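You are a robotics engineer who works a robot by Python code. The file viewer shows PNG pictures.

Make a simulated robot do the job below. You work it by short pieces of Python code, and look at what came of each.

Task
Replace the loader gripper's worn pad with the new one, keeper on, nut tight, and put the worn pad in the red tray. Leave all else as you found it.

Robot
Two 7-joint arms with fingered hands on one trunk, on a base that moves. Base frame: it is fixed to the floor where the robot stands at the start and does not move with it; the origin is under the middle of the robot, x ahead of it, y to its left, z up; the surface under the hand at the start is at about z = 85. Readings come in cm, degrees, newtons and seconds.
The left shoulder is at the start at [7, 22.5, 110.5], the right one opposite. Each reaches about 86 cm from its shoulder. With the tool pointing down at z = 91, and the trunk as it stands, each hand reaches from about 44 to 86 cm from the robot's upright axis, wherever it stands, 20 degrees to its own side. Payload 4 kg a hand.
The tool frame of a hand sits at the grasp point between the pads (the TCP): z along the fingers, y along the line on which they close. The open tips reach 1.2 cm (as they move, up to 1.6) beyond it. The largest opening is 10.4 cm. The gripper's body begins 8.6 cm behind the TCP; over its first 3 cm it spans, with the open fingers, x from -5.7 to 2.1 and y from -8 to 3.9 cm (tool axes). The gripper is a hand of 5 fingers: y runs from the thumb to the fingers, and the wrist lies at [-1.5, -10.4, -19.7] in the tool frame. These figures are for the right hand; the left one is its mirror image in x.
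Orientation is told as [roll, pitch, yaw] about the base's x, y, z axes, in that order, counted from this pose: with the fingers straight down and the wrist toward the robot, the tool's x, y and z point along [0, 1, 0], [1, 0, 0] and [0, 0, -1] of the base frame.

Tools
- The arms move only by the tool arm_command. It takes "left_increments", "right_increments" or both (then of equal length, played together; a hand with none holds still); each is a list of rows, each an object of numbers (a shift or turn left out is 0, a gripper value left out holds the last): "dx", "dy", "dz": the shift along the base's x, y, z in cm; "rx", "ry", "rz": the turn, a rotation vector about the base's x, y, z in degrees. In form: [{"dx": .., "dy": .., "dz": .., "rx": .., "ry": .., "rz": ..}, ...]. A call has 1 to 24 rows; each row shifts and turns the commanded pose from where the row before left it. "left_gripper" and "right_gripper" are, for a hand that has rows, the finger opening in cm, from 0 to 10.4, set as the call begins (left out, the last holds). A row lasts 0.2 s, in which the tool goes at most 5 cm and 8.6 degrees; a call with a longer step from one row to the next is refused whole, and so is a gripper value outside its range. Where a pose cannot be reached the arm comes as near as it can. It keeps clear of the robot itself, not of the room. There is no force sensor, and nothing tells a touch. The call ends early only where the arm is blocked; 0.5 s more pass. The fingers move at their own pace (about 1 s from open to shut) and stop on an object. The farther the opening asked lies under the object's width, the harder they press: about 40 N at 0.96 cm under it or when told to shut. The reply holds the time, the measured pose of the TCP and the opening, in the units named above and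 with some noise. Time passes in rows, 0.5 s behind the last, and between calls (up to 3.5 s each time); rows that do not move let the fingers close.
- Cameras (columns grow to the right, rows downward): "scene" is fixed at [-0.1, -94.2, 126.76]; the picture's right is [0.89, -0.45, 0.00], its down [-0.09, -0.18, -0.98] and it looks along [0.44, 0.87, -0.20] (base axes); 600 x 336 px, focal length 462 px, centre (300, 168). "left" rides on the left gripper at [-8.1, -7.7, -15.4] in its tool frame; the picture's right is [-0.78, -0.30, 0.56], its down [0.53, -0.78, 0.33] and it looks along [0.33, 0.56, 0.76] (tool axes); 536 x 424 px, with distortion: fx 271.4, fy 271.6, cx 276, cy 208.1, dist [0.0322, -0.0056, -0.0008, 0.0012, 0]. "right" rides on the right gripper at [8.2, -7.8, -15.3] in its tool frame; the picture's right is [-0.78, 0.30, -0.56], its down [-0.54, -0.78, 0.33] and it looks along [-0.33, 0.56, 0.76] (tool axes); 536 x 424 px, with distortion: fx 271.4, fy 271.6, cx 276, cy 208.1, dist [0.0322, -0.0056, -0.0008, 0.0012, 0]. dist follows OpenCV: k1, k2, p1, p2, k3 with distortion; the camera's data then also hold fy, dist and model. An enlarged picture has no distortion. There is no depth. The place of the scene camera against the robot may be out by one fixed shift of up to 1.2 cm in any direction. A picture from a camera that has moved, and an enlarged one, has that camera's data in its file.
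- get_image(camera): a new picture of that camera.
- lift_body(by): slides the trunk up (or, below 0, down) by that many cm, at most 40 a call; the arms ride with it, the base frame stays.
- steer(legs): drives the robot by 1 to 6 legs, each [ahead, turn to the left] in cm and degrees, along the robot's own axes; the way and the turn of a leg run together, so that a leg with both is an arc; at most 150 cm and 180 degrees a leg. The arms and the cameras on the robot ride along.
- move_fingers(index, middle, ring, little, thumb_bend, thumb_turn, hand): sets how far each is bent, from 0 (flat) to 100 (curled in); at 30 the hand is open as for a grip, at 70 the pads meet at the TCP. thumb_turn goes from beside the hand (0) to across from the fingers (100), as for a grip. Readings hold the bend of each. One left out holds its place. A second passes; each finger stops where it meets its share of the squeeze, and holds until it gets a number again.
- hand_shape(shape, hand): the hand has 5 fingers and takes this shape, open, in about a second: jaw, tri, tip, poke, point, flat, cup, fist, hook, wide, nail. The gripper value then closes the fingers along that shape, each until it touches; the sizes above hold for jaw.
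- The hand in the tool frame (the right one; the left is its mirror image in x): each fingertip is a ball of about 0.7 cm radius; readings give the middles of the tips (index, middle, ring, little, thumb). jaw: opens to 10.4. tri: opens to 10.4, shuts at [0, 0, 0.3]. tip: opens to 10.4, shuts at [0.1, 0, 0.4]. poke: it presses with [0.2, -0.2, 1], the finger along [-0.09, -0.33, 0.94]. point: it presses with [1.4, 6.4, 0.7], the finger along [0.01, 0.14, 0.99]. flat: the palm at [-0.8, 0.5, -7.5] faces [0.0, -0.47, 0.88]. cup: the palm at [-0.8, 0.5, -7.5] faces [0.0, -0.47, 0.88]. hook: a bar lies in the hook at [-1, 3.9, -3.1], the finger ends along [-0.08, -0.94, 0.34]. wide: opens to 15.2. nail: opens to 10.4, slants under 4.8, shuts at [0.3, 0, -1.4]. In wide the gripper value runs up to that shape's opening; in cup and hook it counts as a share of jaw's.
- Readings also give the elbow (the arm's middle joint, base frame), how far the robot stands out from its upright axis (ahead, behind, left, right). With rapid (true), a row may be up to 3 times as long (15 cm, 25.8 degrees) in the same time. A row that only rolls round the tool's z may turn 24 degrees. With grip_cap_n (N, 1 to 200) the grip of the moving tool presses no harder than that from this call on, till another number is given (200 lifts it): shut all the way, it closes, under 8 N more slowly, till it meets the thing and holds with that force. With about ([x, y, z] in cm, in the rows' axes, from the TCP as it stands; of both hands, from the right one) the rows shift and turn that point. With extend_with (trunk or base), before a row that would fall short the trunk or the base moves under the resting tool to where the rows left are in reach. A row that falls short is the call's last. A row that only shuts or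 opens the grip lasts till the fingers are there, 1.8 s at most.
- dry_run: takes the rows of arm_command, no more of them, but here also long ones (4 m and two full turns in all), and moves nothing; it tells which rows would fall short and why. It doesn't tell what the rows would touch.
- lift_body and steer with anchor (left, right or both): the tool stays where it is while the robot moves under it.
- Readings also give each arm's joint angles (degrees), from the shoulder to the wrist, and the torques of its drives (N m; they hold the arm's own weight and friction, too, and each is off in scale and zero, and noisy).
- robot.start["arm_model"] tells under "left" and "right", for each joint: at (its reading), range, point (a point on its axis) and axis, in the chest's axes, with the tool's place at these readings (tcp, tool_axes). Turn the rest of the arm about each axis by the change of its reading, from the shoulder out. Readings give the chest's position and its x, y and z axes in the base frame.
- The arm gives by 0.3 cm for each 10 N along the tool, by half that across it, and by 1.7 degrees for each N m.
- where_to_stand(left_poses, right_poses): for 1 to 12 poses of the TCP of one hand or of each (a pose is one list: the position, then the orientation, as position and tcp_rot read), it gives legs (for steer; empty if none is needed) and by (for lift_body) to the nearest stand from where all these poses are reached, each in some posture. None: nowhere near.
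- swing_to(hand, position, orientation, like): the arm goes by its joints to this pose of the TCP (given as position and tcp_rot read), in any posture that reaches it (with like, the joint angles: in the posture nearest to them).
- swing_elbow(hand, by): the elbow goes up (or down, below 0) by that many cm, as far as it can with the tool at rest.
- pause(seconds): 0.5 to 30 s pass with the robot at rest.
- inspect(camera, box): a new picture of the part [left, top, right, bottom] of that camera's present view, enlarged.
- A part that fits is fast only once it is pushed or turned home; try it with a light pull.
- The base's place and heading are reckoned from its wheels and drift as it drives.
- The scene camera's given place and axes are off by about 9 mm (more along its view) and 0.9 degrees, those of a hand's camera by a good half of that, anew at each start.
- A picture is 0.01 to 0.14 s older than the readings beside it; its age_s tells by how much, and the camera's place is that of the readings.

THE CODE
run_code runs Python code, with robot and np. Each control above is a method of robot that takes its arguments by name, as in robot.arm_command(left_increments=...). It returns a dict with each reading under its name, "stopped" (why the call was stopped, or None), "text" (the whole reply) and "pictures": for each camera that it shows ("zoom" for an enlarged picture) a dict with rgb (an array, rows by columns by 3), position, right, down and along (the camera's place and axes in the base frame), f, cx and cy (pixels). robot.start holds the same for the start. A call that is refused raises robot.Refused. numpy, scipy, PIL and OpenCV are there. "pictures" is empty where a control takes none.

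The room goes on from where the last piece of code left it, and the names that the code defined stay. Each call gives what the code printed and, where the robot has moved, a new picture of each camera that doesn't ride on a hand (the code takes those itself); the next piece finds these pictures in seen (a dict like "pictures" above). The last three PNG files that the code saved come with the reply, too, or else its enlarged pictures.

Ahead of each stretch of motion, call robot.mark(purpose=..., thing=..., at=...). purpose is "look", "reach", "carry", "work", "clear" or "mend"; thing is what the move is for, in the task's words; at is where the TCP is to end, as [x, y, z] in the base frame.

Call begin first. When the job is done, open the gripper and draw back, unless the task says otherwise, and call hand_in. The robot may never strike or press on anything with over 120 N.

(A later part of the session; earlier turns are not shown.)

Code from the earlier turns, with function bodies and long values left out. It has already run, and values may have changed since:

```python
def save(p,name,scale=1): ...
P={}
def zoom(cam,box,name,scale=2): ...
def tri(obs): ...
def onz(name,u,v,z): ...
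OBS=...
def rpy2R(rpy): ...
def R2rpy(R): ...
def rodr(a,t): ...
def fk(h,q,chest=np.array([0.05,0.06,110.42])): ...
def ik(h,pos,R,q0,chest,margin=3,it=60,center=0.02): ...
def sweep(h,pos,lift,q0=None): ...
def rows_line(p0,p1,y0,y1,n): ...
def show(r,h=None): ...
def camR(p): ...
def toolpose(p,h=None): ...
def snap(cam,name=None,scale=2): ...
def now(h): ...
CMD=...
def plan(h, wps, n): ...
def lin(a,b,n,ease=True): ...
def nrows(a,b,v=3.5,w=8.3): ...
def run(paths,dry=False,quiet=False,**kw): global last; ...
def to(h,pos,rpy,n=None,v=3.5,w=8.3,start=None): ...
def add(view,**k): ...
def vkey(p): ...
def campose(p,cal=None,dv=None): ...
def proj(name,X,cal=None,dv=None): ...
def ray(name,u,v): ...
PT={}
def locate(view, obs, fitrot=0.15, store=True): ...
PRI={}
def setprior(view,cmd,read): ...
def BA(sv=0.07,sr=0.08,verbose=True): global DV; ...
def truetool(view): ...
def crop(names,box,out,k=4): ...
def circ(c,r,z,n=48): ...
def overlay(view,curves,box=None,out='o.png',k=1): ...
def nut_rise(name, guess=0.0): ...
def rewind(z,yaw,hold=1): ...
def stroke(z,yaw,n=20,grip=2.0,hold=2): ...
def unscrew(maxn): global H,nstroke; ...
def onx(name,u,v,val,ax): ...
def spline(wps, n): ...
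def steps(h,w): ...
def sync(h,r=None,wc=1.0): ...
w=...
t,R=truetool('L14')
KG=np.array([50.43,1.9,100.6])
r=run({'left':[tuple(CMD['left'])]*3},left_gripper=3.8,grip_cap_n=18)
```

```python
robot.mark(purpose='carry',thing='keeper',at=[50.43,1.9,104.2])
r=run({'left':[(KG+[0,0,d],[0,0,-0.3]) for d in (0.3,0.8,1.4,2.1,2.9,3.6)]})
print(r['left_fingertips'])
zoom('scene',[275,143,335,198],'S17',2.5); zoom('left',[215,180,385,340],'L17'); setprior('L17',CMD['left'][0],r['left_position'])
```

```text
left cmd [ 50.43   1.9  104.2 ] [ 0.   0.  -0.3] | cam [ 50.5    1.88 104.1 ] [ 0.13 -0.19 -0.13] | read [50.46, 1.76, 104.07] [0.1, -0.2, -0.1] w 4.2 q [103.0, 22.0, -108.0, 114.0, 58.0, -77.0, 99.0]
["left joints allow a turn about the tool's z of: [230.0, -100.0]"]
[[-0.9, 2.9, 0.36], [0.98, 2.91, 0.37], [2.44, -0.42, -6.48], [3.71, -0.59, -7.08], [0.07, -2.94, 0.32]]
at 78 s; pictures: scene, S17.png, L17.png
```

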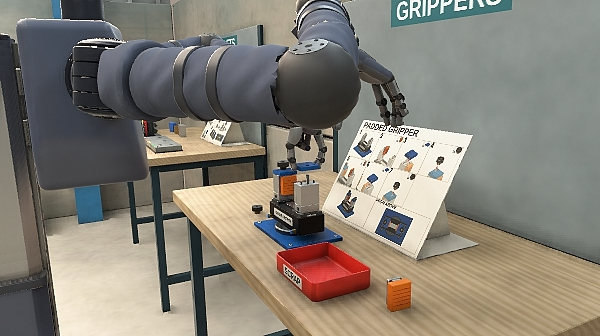

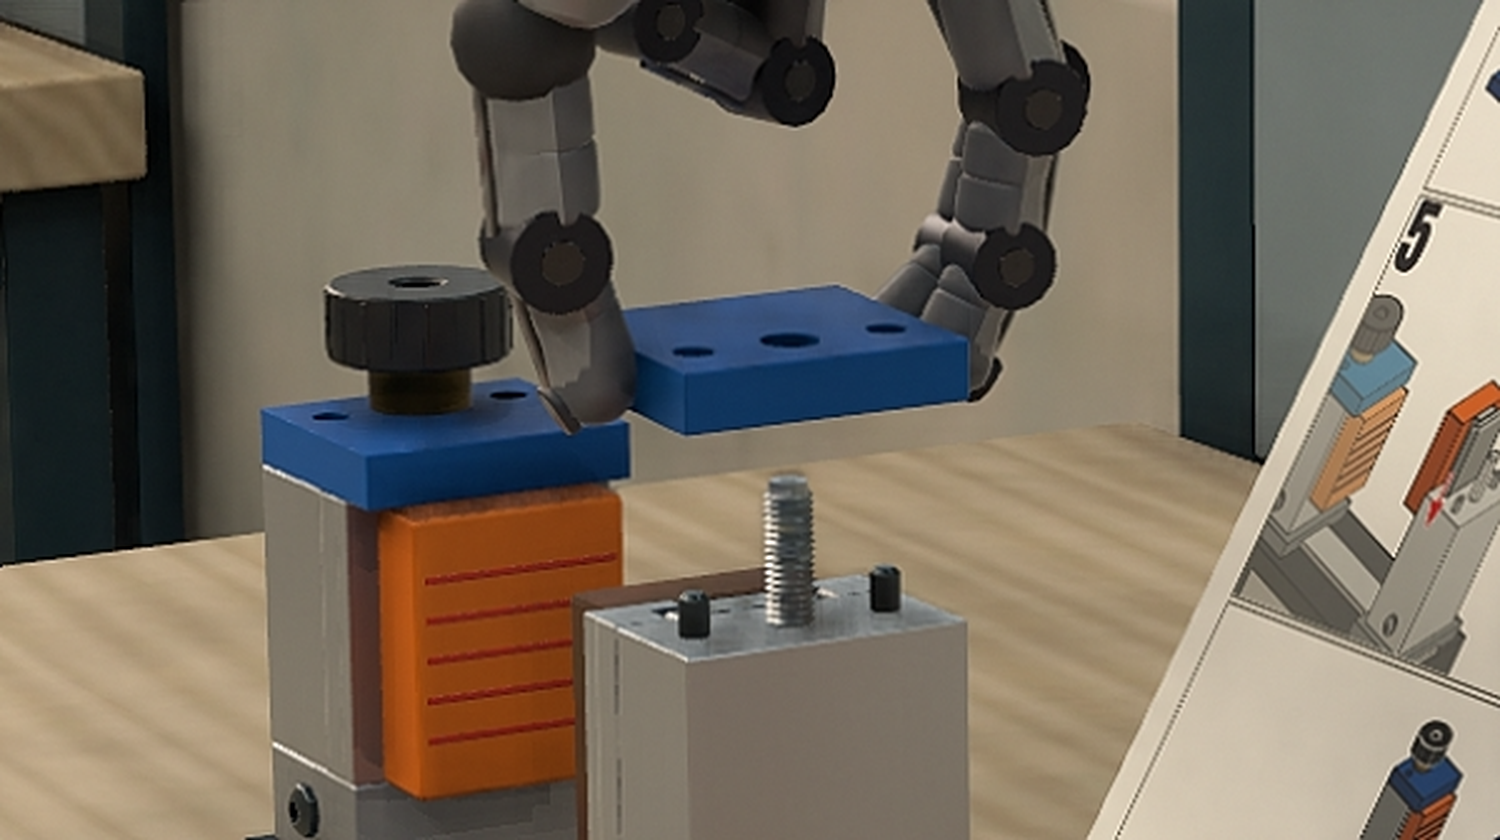

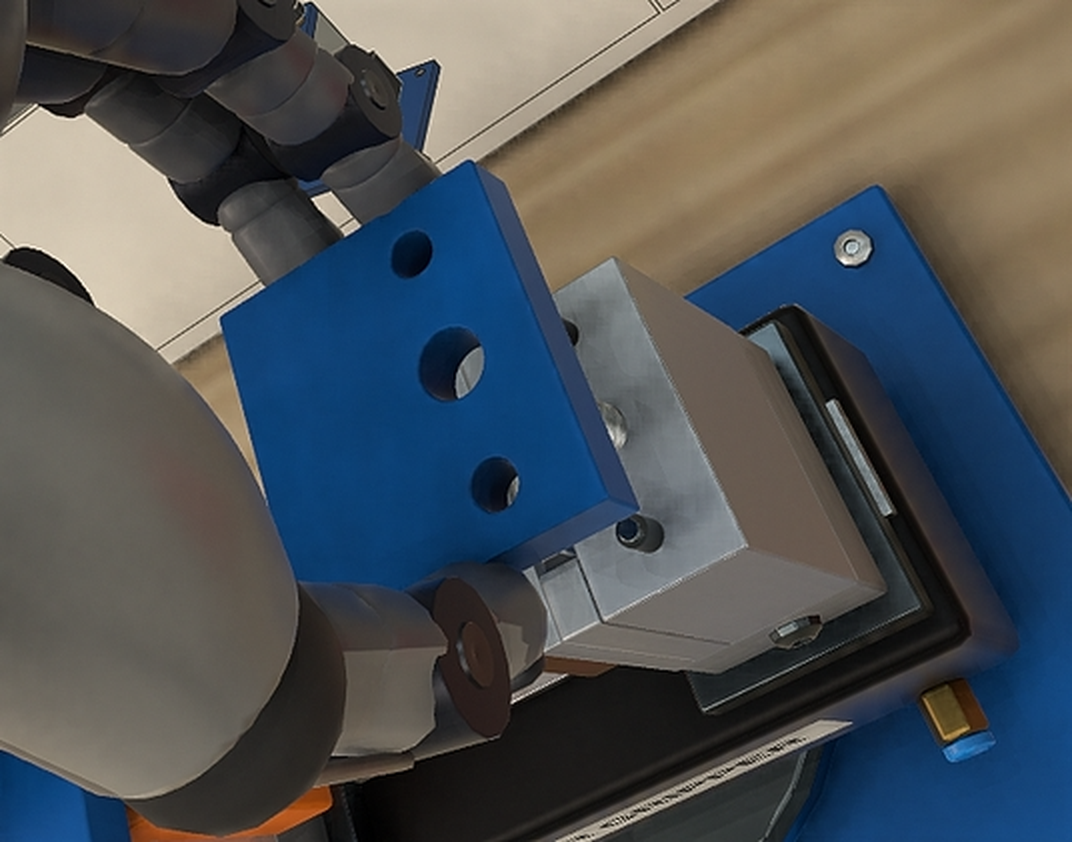

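```python
robot.mark(purpose='reach',thing='worn pad',at=[50.44,4.3,99])
r=robot.hand_shape(shape='tip',hand='right'); last=r
print(r['right_fingertips'],r['right_bend'],r['right_gripper_width'])
add('L17',jA=(747,546),jB=(614,257),s2=(852,247),s1=(0,0)); OBS['s1'].pop()
add('S17',jA=(688,659),jB=(967,622),stud=(788,480))
BA(verbose=False); print(PT['jA'],PT['jB'],truetool('L17')[0])
snap('right','R2'); zoom('scene',[340,60,440,150],'S18',2)
```

```text
[[0.02, 5.8, 0.23], [-0.87, -0.3, -4.28], [-2.5, -0.8, -5.12], [-3.64, -0.97, -5.52], [-0.09, -5.93, 0.21]] [31.0, 90.0, 93.0, 92.0, 33.0, 97.0] 9.78
cost 45.336412277073094
{'left': array([-0.104,  0.061, -0.024, -0.375,  0.858,  0.03 ]), 'right': array([ 0.788, -0.002, -0.658, -0.243,  0.445, -0.29 ]), 'scene': array([ 0.078,  0.388,  0.39 , -0.336,  0.115,  1.004])}
[47.96  -0.321 99.716] [52.885 -0.331 99.674] [ 50.481   1.837 104.123]
at 81 s; pictures: scene, R2.png, S18.png
```

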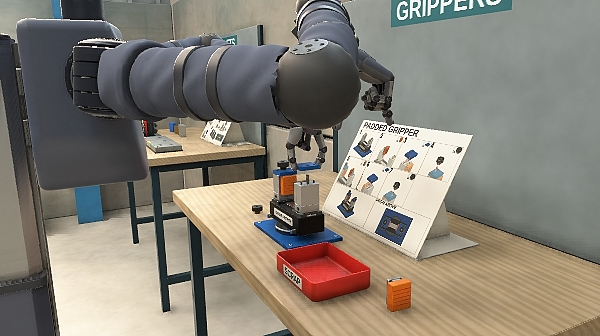

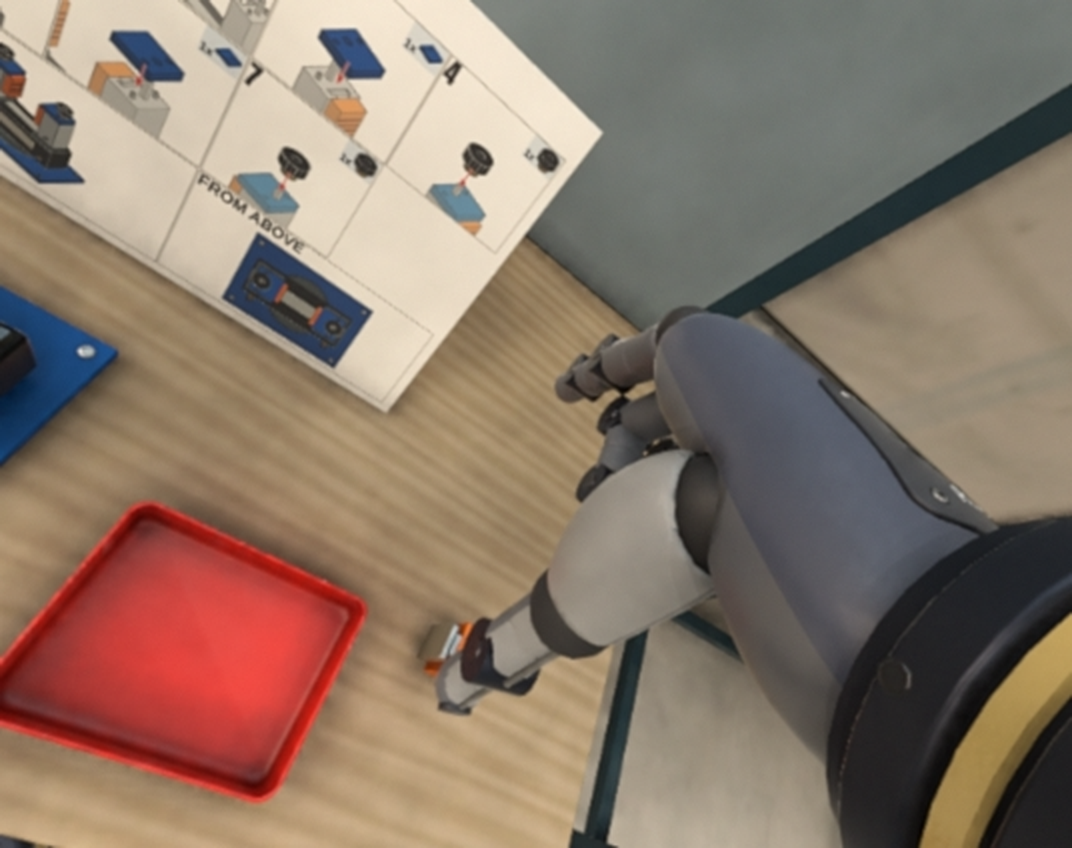

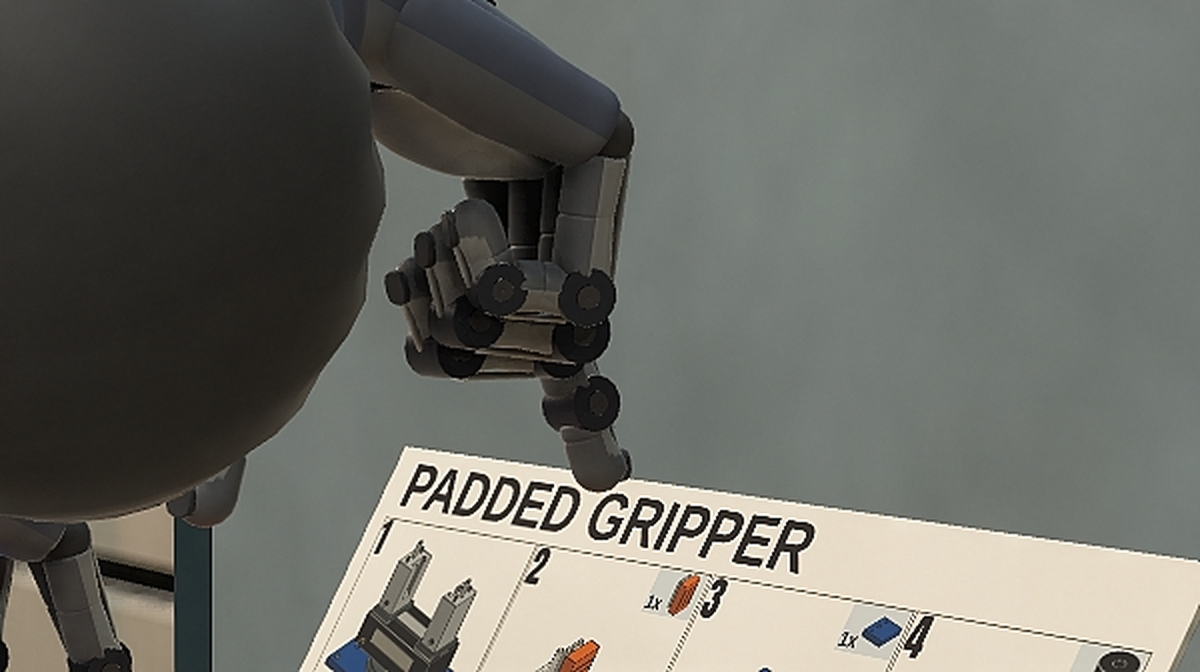

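```python
sync('left'); sync('right')
wl=spline([CMD['left'],([50.6,4,106.5],[0,0,-6]),([52,15,107.5],[0,0,-33]),([54,29,107],[0,0,-65])],11)
wr=to('right',[50,-8,111],[-12,0,0],n=11)
print(steps('left',wl),steps('right',wr))
wr2=to('right',[50.44,4.35,104],[-20,0,-0.3],n=5,start=wr[-1]); wr3=to('right',[50.44,4.35,98.8],[-20,0,-0.3],n=3,start=wr2[-1])
run({'left':wl,'right':wr+wr2+wr3},dry=True)
```

```text
sync left [array([ 50.475,   1.849, 104.114]), array([ 0.115, -0.188, -0.114])]
sync right [array([ 49.282, -24.104, 116.464]), array([-0.017, -0.093, -0.022])]
(np.float64(2.992029178420299), np.float64(7.105916205067086)) (np.float64(1.6852203560152994), np.float64(1.1864595085823968))
every row is in reach
left fingertips at the last pose, as now bent (base frame): [[54.4, 26.0, 106.6], [56.0, 26.8, 106.5], [56.1, 30.5, 113.4], [57.1, 31.2, 114.0], [52.7, 31.8, 106.7]]
right fingertips at the last pose, as now bent (base frame): [[56.2, 4.3, 98.7], [50.0, 5.1, 103.6], [49.7, 3.9, 104.9], [49.5, 3.0, 106.0], [44.4, 4.3, 98.7]]
at 83 s; pictures: scene
```

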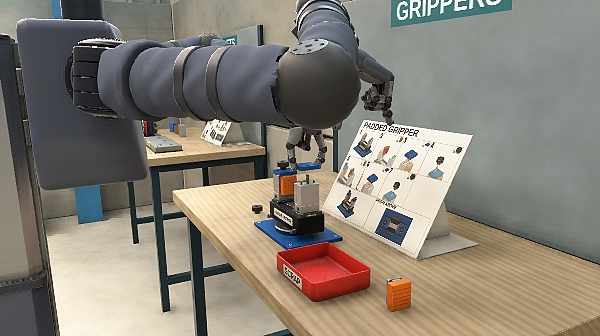

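```python
robot.mark(purpose='reach',thing='worn pad',at=[50.44,4.35,98.8])
r=run({'left':wl,'right':wr},right_gripper=6.0)
print(r['right_fingertips'],r['left_gripper_width'])
snap('right','R3'); setprior('R3',CMD['right'][0],r['right_position']); snap('left','L18'); setprior('L18',CMD['left'][0],r['left_position'])
u=proj('R3',[50.4,3,99.7])/2; print(u)
zoom('right',[max(0,int(u[0]-65)),int(u[1]-60),int(u[0]+75),int(u[1]+70)],'R3a')
```

```text
left cmd [ 54.  29. 107.] [  0.   0. -65.] | cam [ 53.84  29.19 107.12] [ -0.05  -0.05 -65.06] | read [53.99, 29.03, 106.84] [-0.1, 0.1, -65.0] w 4.23 q [101.0, 65.0, -102.0, 93.0, 120.0, -59.0, -46.0]
right cmd [ 50.  -8. 111.] [-12.   0.   0.] | cam [ 49.97  -8.04 111.04] [-11.95  -0.12  -0.14] | read [50.01, -7.97, 110.99] [-11.9, 0.0, -0.1] w 6.0 q [95.0, 28.0, -86.0, 116.0, -121.0, 102.0, -100.0]
["left joints allow a turn about the tool's z of: [130.0, -200.0]", "right joints allow a turn about the tool's z of: [300.0, -60.0]"]
[[0.03, 3.72, 0.4], [-0.91, -0.4, -4.68], [-2.48, -0.7, -5.46], [-3.63, -0.81, -6.17], [-0.03, -3.8, 0.31]] 4.23
[ 77.373 192.998]
at 86 s; pictures: scene, R3.png, L18.png, R3a.png
```

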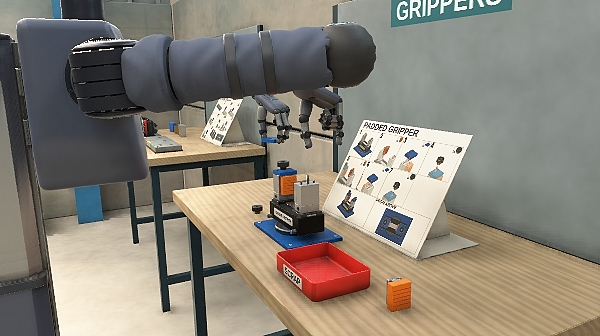

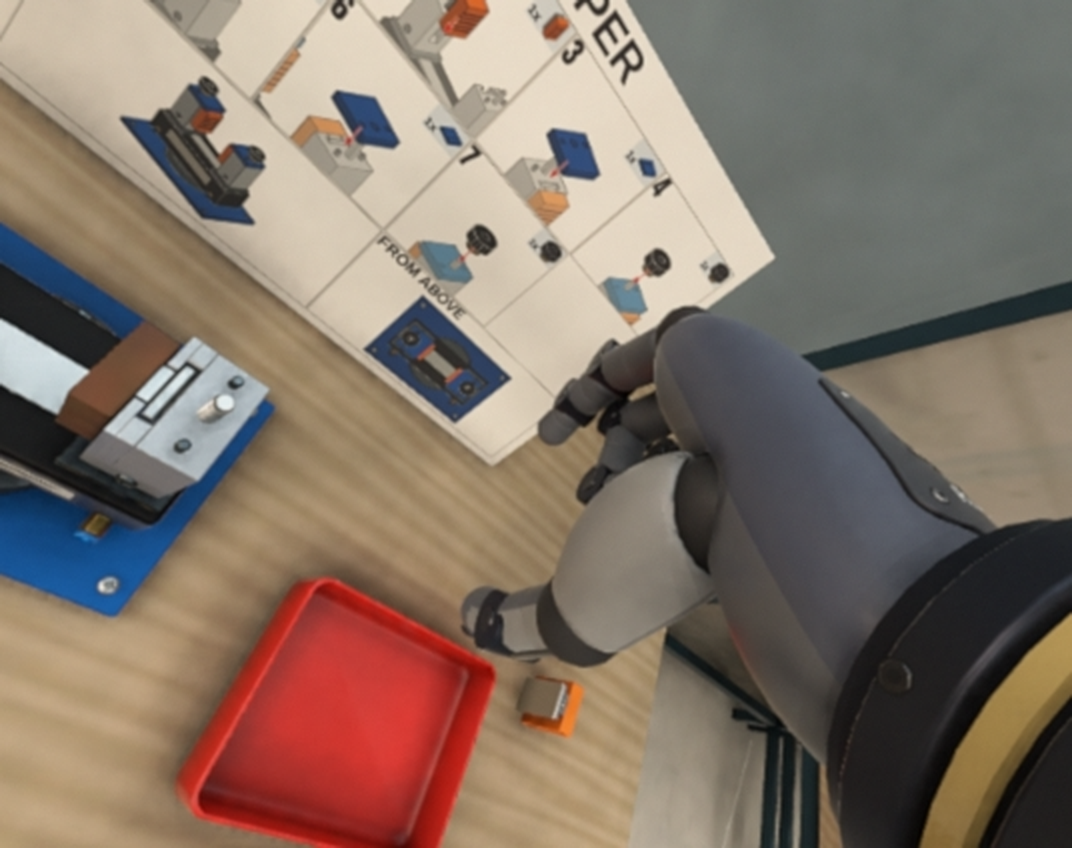

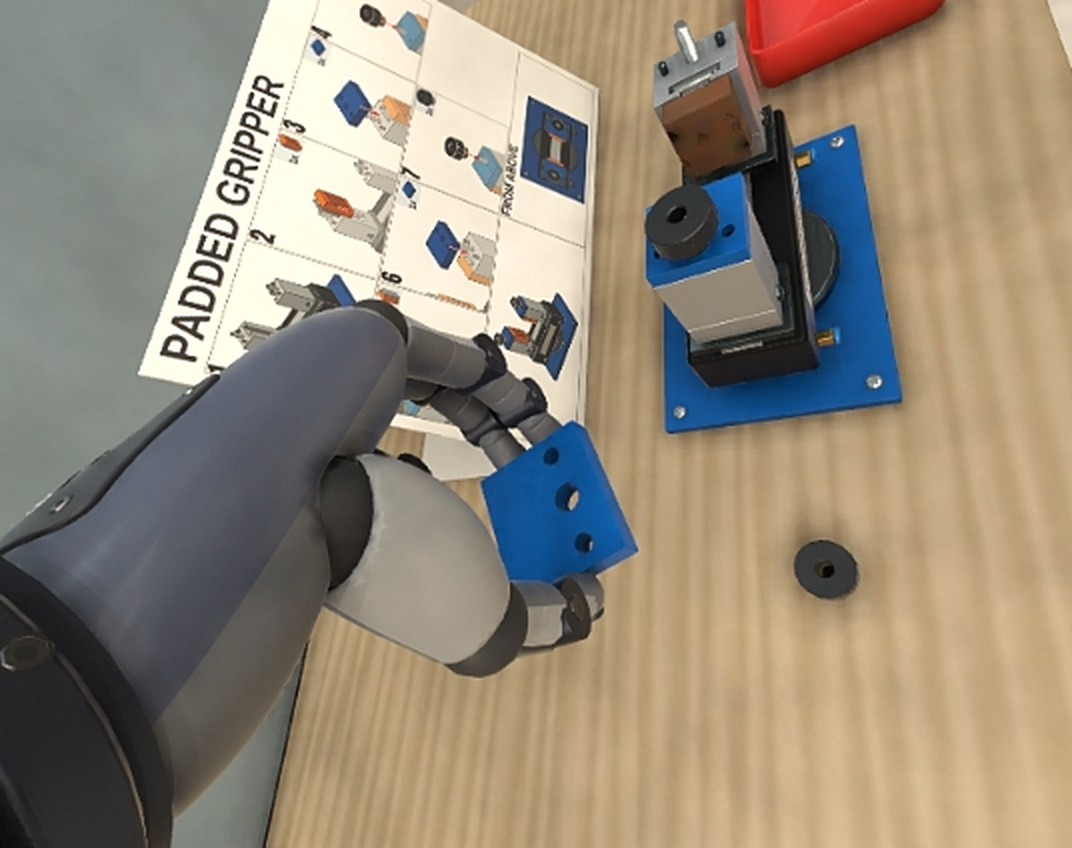

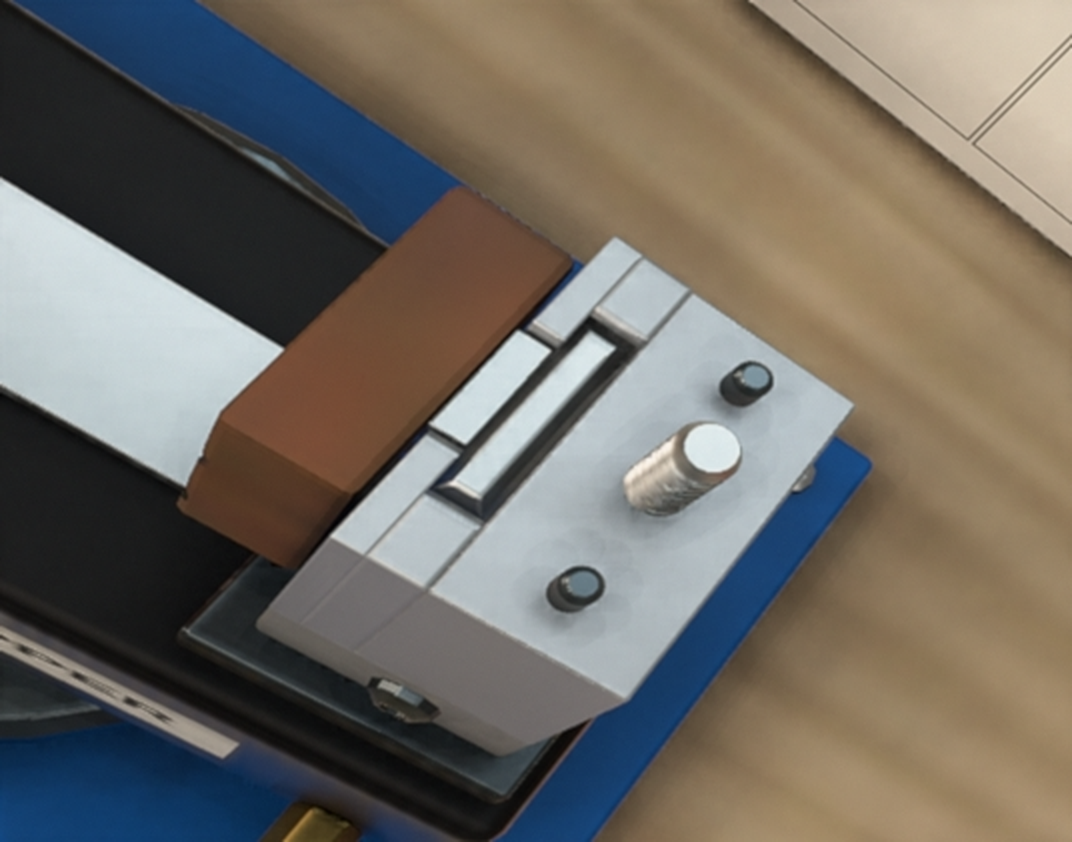

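```python
zoom('left',[315,0,400,90],'L18a'); zoom('right',[240,322,310,380],'R3b'); zoom('right',[20,250,130,330],'R3c')
```

```text
at 86 s; pictures: L18a.png, R3b.png, R3c.png
```

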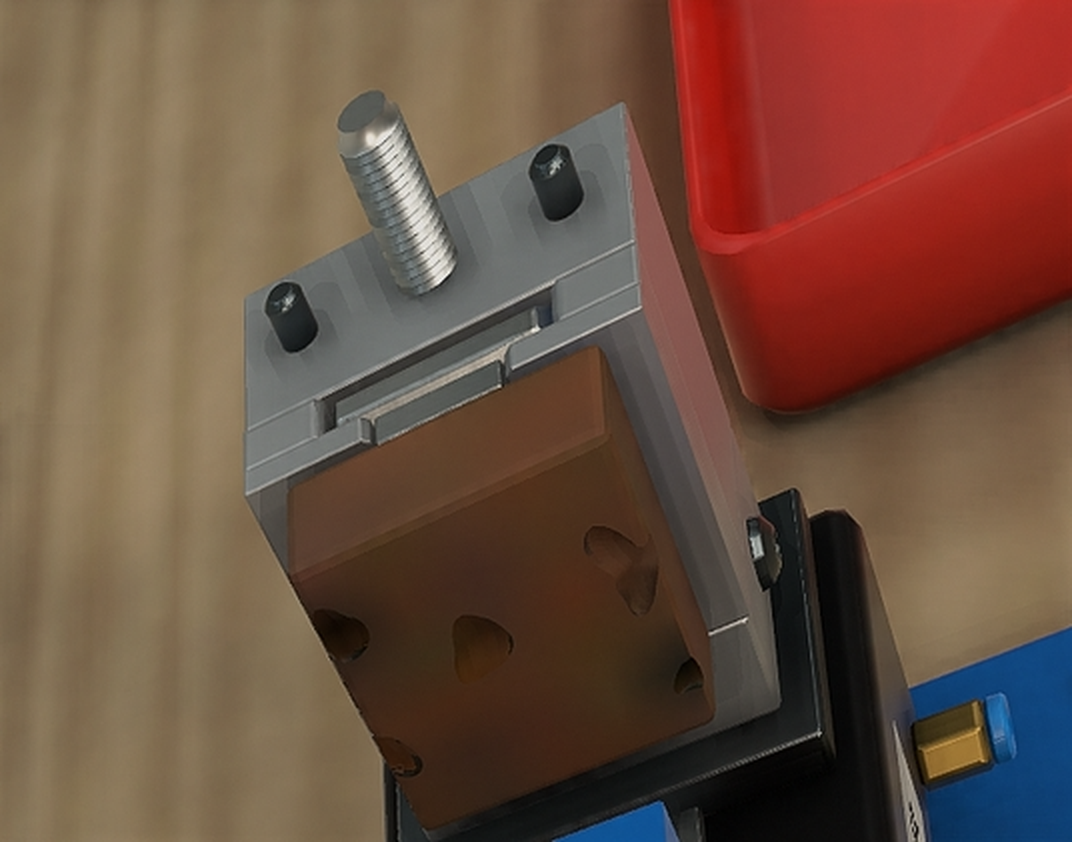

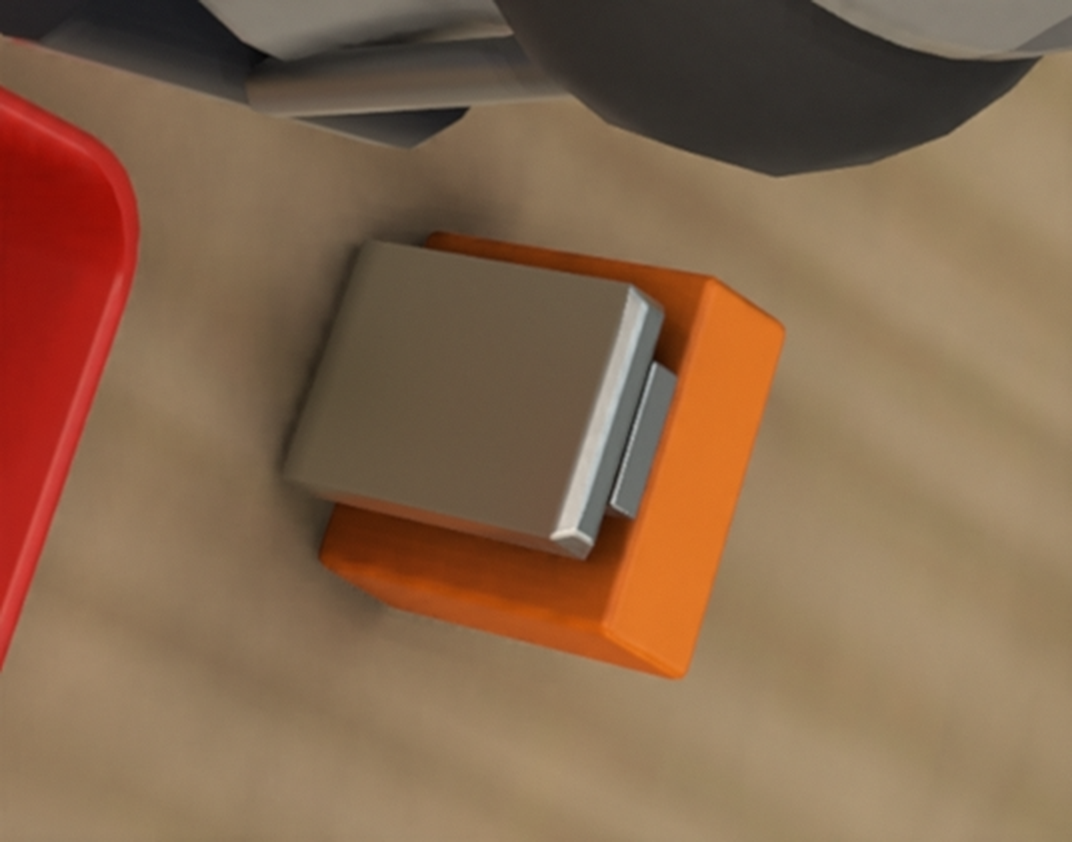

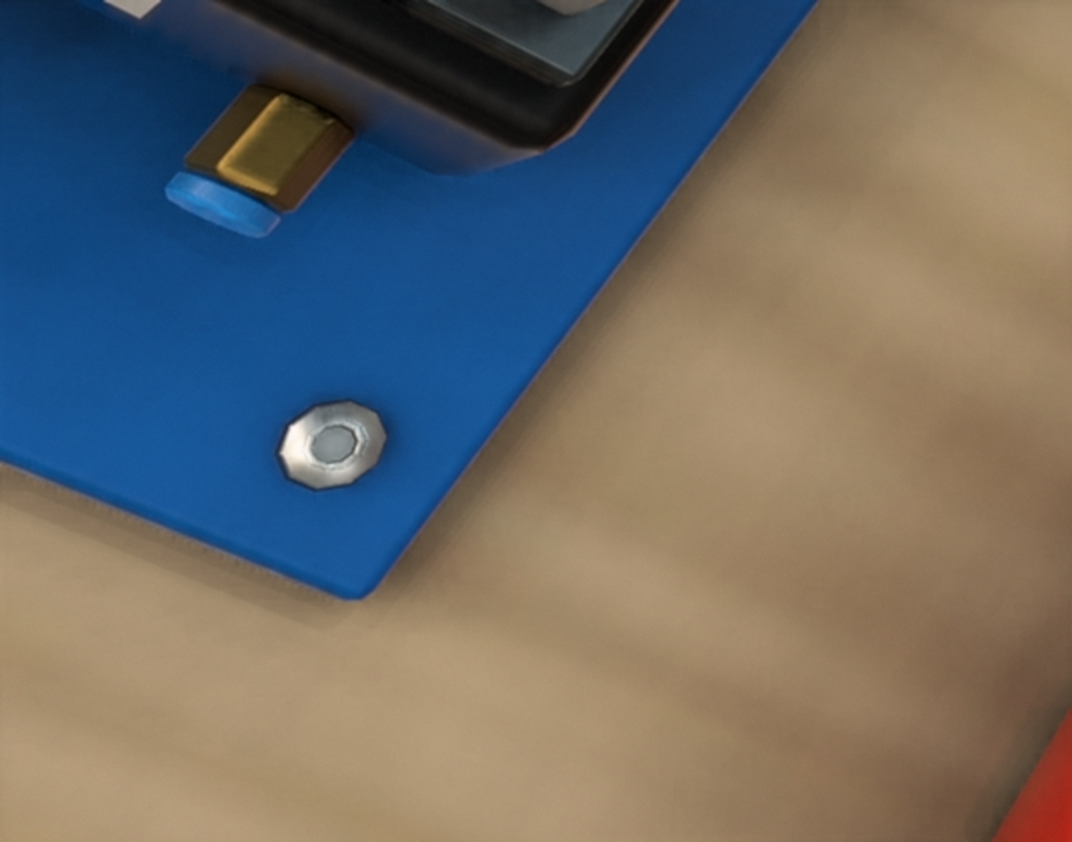

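```python
add('R3a',jA=(626,701),jB=(853,404),jC=(331,537),jD=(615,237),stud=(712,447),p1=(581,582),p2=(754,377),wp1=(224,412),wp2=(459,186),wp3=(571,263),wp4=(348,496))
add('L18a',jA=(624,102),jB=(245,298),jC=(641,307),jD=(246,496),stud=(362,110),p1=(549,152),p2=(283,291),wp1=(608,436),wp2=(293,581),wp4=(599,346),wp3=(290,489))
add('S17',jC=(585,613),p1=(693,594),p2=(885,569))
add('R3b',np1=(682,679),np2=(785,328),np3=(711,277),np4=(606,630),np4b=(321,560)); add('R3c',s1=(333,444))
add('L18',s1=(837,142),s3=(874,382),s4=(680,412),nut2=(677,214),nutT=(825,569)); add('L3b',s4=(896,654)); add('L13',nutT=(412,397)); add('S13',nutT=(770,472)); add('L11f',s3=(973,444),s4=(744,182))
BA(verbose=False)
for k in OBS:
    if k in PT:
      for v,a,b in OBS[k]:
        e=proj(v,PT[k])-[a,b]
        if np.abs(e).max()>4: print('  res',k,v,e)
for k in ('jA','jB','jC','jD','stud','p1','p2','wp1','wp2','wp3','wp4','np1','np2','np3','np4','np4b','nutT','s1','s2','s3','s4'): print(k,PT[k])
for nm,uv in dict(slotA=(479,522),slotB=(647,343),slotC=(425,491),slotD=(592,311),neckA=(455,456),neckB=(556,346)).items(): print(nm,onz('R3a',*uv,99.7))
for nm,uv in dict(railtopA=(476,492),railtopB=(615,346),railtopC=(452,479),railtopD=(591,332),nk1=(461,441),nk2=(550,349),nk3=(430,423),nk4=(521,330)).items(): print(nm,onz('R3a',*uv,99.58))
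print(truetool('R3a')[0])
```

```text
cost 53.90081038479255
{'left': array([-0.102,  0.034, -0.04 , -0.445,  0.843, -0.053]), 'right': array([ 0.861,  0.066, -0.743, -0.191,  0.376, -0.339]), 'scene': array([ 0.223,  0.422,  0.147, -0.32 ,  0.036,  0.991])}
  res kD S10 [-4.462  1.055]
  res wp1 R3a [-3.677  5.295]
  res wp2 L1a [4.13  2.196]
jA [47.955 -0.328 99.682]
jB [52.888 -0.327 99.67 ]
jC [47.956  3.22  99.678]
jD [52.923  3.198 99.661]
stud [ 50.419   0.932 102.004]
p1 [ 48.71    0.948 100.401]
p2 [ 52.101   0.917 100.375]
wp1 [48.512  4.812 99.556]
wp2 [52.376  4.823 99.542]
wp3 [52.341  3.361 99.592]
wp4 [48.48   3.377 99.555]
np1 [ 46.839 -36.353  90.083]
np2 [ 50.685 -36.588  90.09 ]
np3 [ 50.776 -35.124  90.087]
np4 [ 46.922 -34.895  90.091]
np4b [ 46.924 -34.933  85.287]
nutT [48.166 28.846 87.257]
s1 [44.246 -1.818 86.341]
s2 [56.573 -1.888 86.358]
s3 [44.299 17.486 86.27 ]
s4 [56.652 17.473 86.325]
slotA [48.916  2.186 99.7  ]
slotB [51.951  2.107 99.7  ]
slotC [48.91   2.829 99.7  ]
slotD [51.899  2.818 99.7  ]
neckA [49.441  2.846 99.7  ]
neckB [51.257  2.849 99.7  ]
railtopA [49.236  2.421 99.58 ]
railtopB [51.725  2.356 99.58 ]
railtopC [49.224  2.704 99.58 ]
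railtopD [51.705  2.665 99.58 ]
nk1 [49.667  2.907 99.58 ]
nk2 [51.226  2.875 99.58 ]
nk3 [49.659  3.276 99.58 ]
nk4 [51.228  3.251 99.58 ]
[ 49.933  -8.011 111.013]
at 86 s; pictures: none, as the robot has not moved
```

```python
w=spline([CMD['right'],([50.35,1.0,108],[-18,0,-0.2]),([50.43,4.3,104.5],[-20,0,-0.3]),([50.43,4.3,102.0],[-20,0,-0.3])],7)
print(steps('right',w))
r=run({'right':w})
print(r['right_fingertips'])
zoom('right',[170,190,340,350],'R4'); setprior('R4',CMD['right'][0],r['right_position'])
zoom('scene',[272,143,332,198],'S19',2.5); zoom('left',[290,0,400,100],'L19')
print(np.array(P['L19']['position'])-P['L18a']['position'])
```

```text
(np.float64(3.0776528847972426), np.float64(1.9341303962552119))
right cmd [ 50.43   4.3  102.  ] [-20.    0.   -0.3] | cam [ 50.3    4.32 102.07] [-20.18  -0.07  -0.26] | read [50.37, 4.26, 102.04] [-20.0, 0.1, -0.3] w 6.0 q [94.0, 0.0, -102.0, 95.0, -122.0, 98.0, -91.0]
["right joints allow a turn about the tool's z of: [60.0, -70.0]"]
[[0.03, 3.72, 0.4], [-0.91, -0.4, -4.68], [-2.48, -0.7, -5.46], [-3.63, -0.81, -6.17], [-0.03, -3.8, 0.31]]
[ 0.01  0.03 -0.02]
at 88 s; pictures: scene, R4.png, S19.png, L19.png
```

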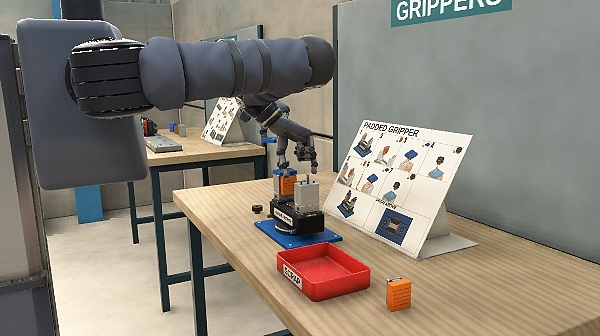

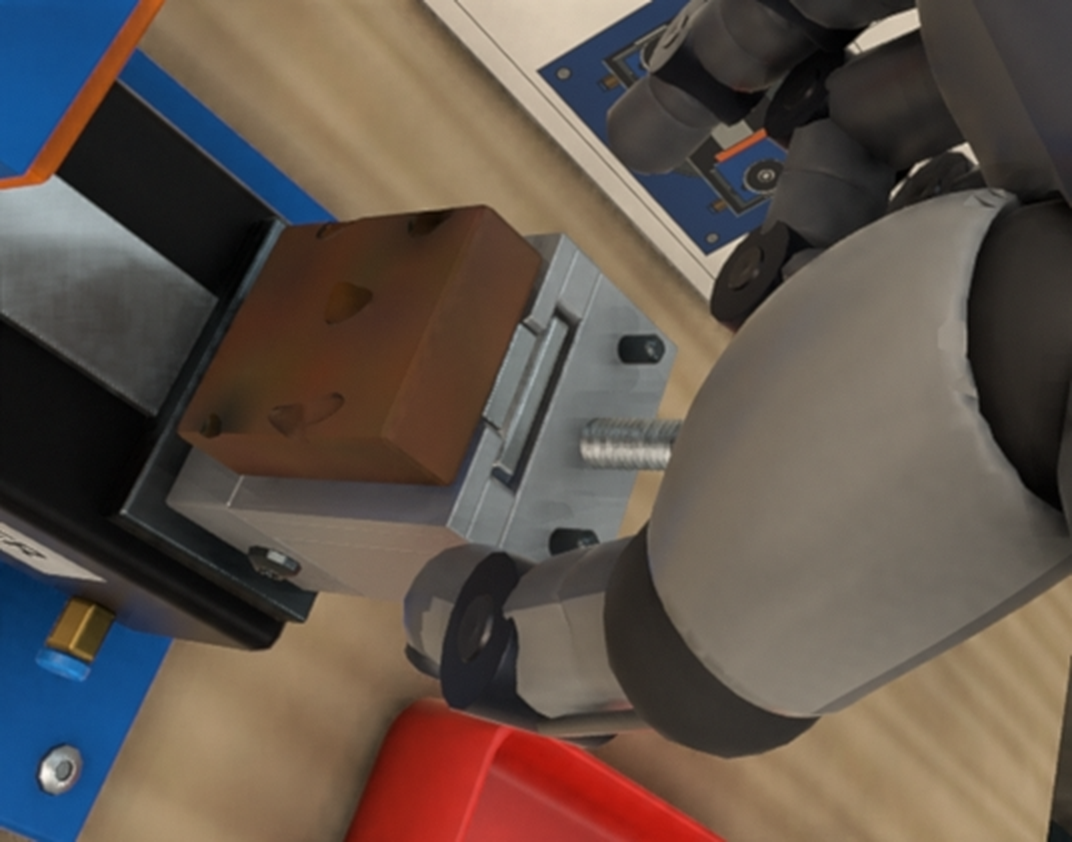

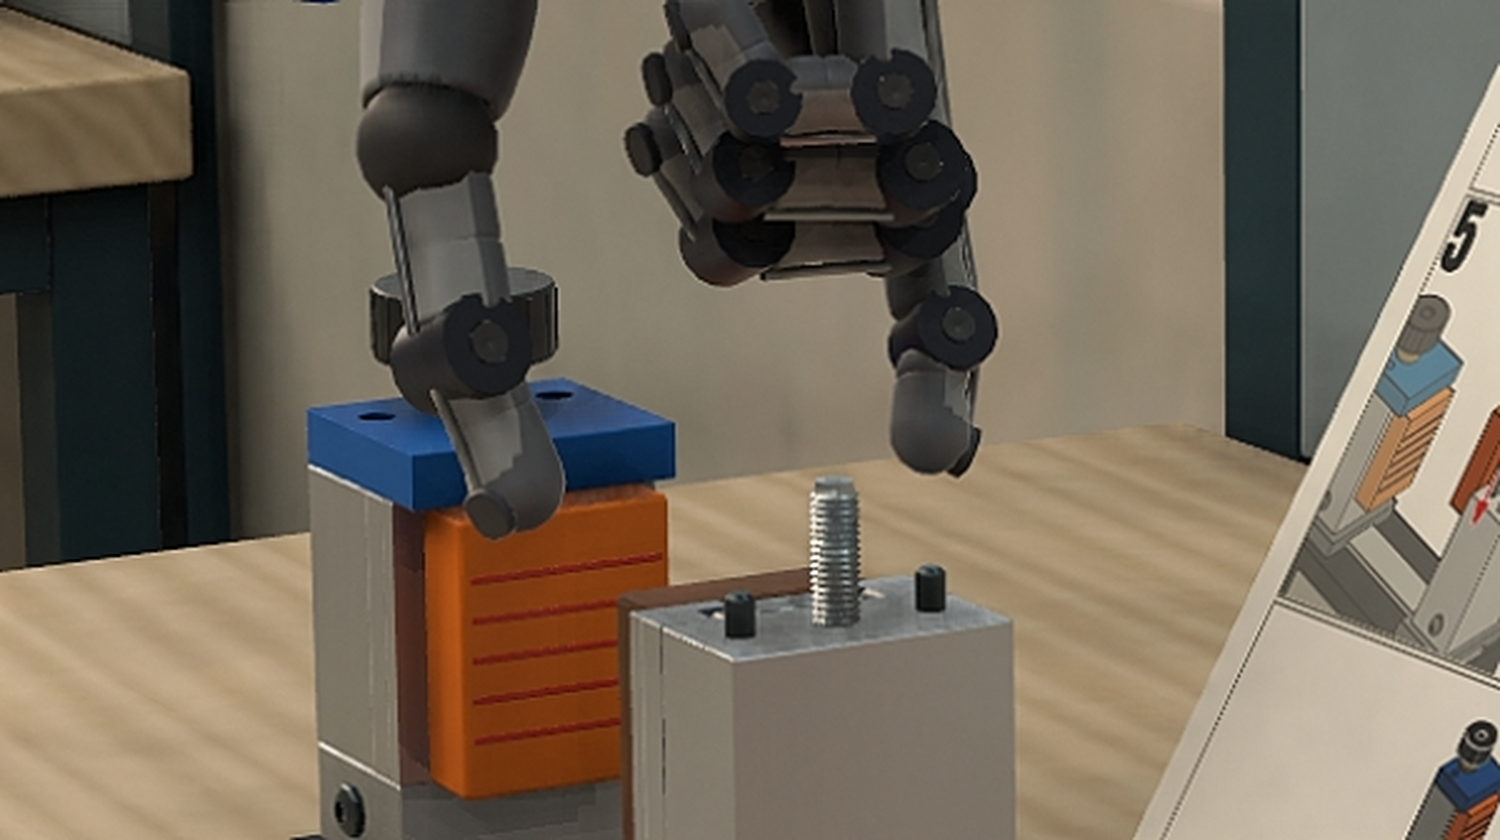

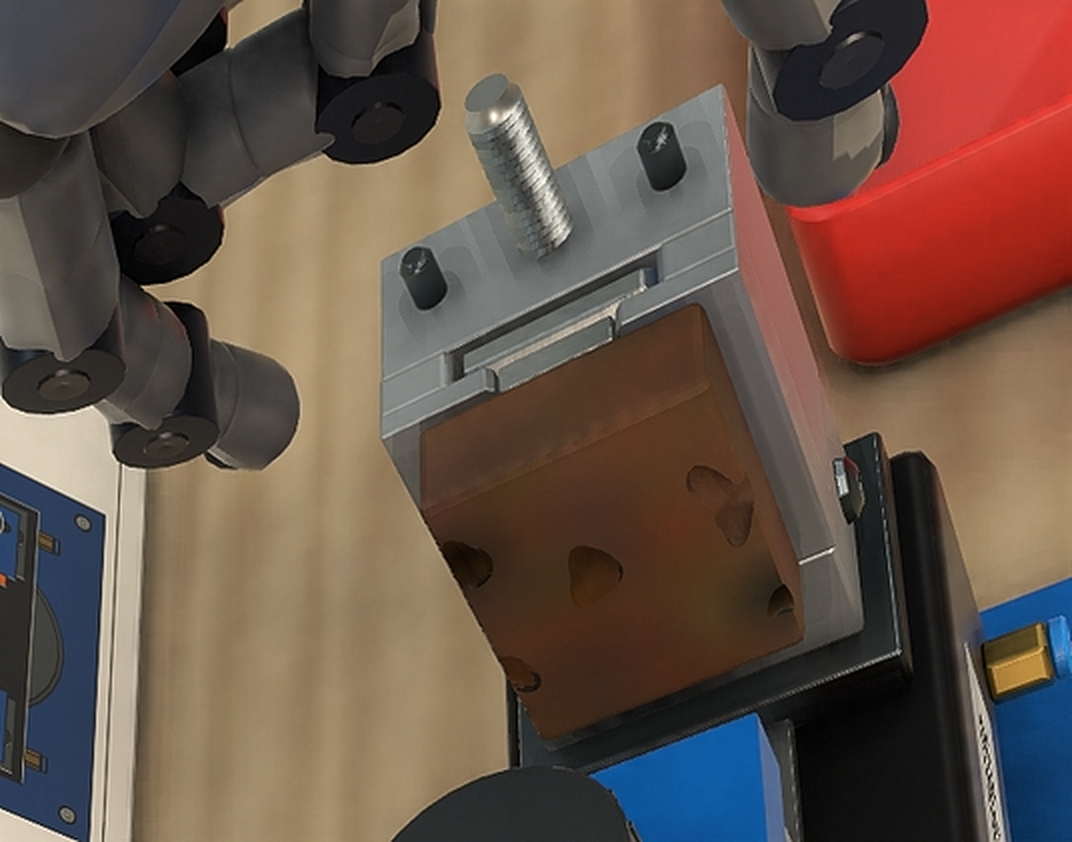

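```python
add('R4',jC=(447,527),jD=(562,234),jB=(677,346),p2=(655,349),s1=(59,769),wp1=(383,440),wp2=(484,205),wp3=(541,258),wp4=(449,483))
add('L19',jA=(722,85),jB=(381,260),jC=(738,268),jD=(382,438),stud=(487,93),p1=(655,130),p2=(415,256))
PRI[vkey(P['L19'])]=PRI[vkey(P['L18a'])]
BA(verbose=False)
t,R=truetool('R4'); print(t,R2rpy(R))
print('thumb',tri([('S19',520,487),('L19',815,143)]),t+R@[-0.03,-3.8,0.31])
print('index',tri([('S19',931,431),('L19',250,412)]),t+R@[0.03,3.72,0.4])
for k in ('jC','jD','wp1','wp2','wp3','wp4','np1','np2','np3','np4'): print(k,PT[k],[np.round(proj(v,PT[k])-[a,b]).tolist() for v,a,b in OBS[k] if v=='R4'])
```

```text
cost 57.693406457706246
{'left': array([-0.106,  0.032, -0.034, -0.455,  0.86 , -0.053]), 'right': array([ 0.84 ,  0.054, -0.753, -0.246,  0.403, -0.35 ]), 'scene': array([ 0.198,  0.443,  0.107, -0.308,  0.049,  0.991])}
[ 50.334   4.297 102.047] [-20.201  -0.052  -0.282]
thumb (array([ 46.587,   4.359, 101.668]), array([0.013, 0.013])) [ 46.533   4.18  101.763]
index (array([ 53.958,   4.241, 101.754]), array([0.012, 0.012])) [ 54.054   4.169 101.664]
jC [47.956  3.217 99.684] [[-1.0, -1.0]]
jD [52.917  3.193 99.668] [[-0.0, -1.0]]
wp1 [48.508  4.808 99.556] [[0.0, -4.0]]
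wp2 [52.373  4.819 99.545] [[-1.0, -1.0]]
wp3 [52.34   3.359 99.597] [[-1.0, -0.0]]
wp4 [48.491  3.383 99.574] [[-2.0, 2.0]]
np1 [ 46.825 -36.371  90.076] []
np2 [ 50.672 -36.607  90.084] []
np3 [ 50.764 -35.142  90.081] []
np4 [ 46.908 -34.913  90.084] []
at 88 s; pictures: none, as the robot has not moved
```

```python
CMD['right']=[t.copy(),np.array([-20.1,0,-0.3])]
PG=np.array([50.45,4.3,98.9]); PE=np.array([-20,0,-0.3])
r=run({'right':[(PG+[0,0,d],PE) for d in (2.2,1.0,0.3,0)]},right_gripper=5.4)
print(r['right_fingertips'])
zoom('right',[170,190,340,350],'R5'); setprior('R5',CMD['right'][0],r['right_position'])
zoom('scene',[272,143,332,198],'S20',2.5); zoom('left',[290,0,400,100],'L20')
```

```text
right cmd [50.45  4.3  98.9 ] [-20.    0.   -0.3] | cam [50.66  4.29 98.84] [-20.11  -0.    -0.34] | read [50.48, 4.27, 98.85] [-20.0, 0.2, -0.3] w 5.38 q [92.0, -0.0, -105.0, 94.0, -125.0, 96.0, -90.0]
["right joints allow a turn about the tool's z of: [60.0, -70.0]"]
[[-0.01, 3.47, 0.45], [-0.91, -0.4, -4.68], [-2.48, -0.7, -5.46], [-3.63, -0.81, -6.17], [0.01, -3.51, 0.29]]
at 89 s; pictures: scene, R5.png, S20.png, L20.png
```

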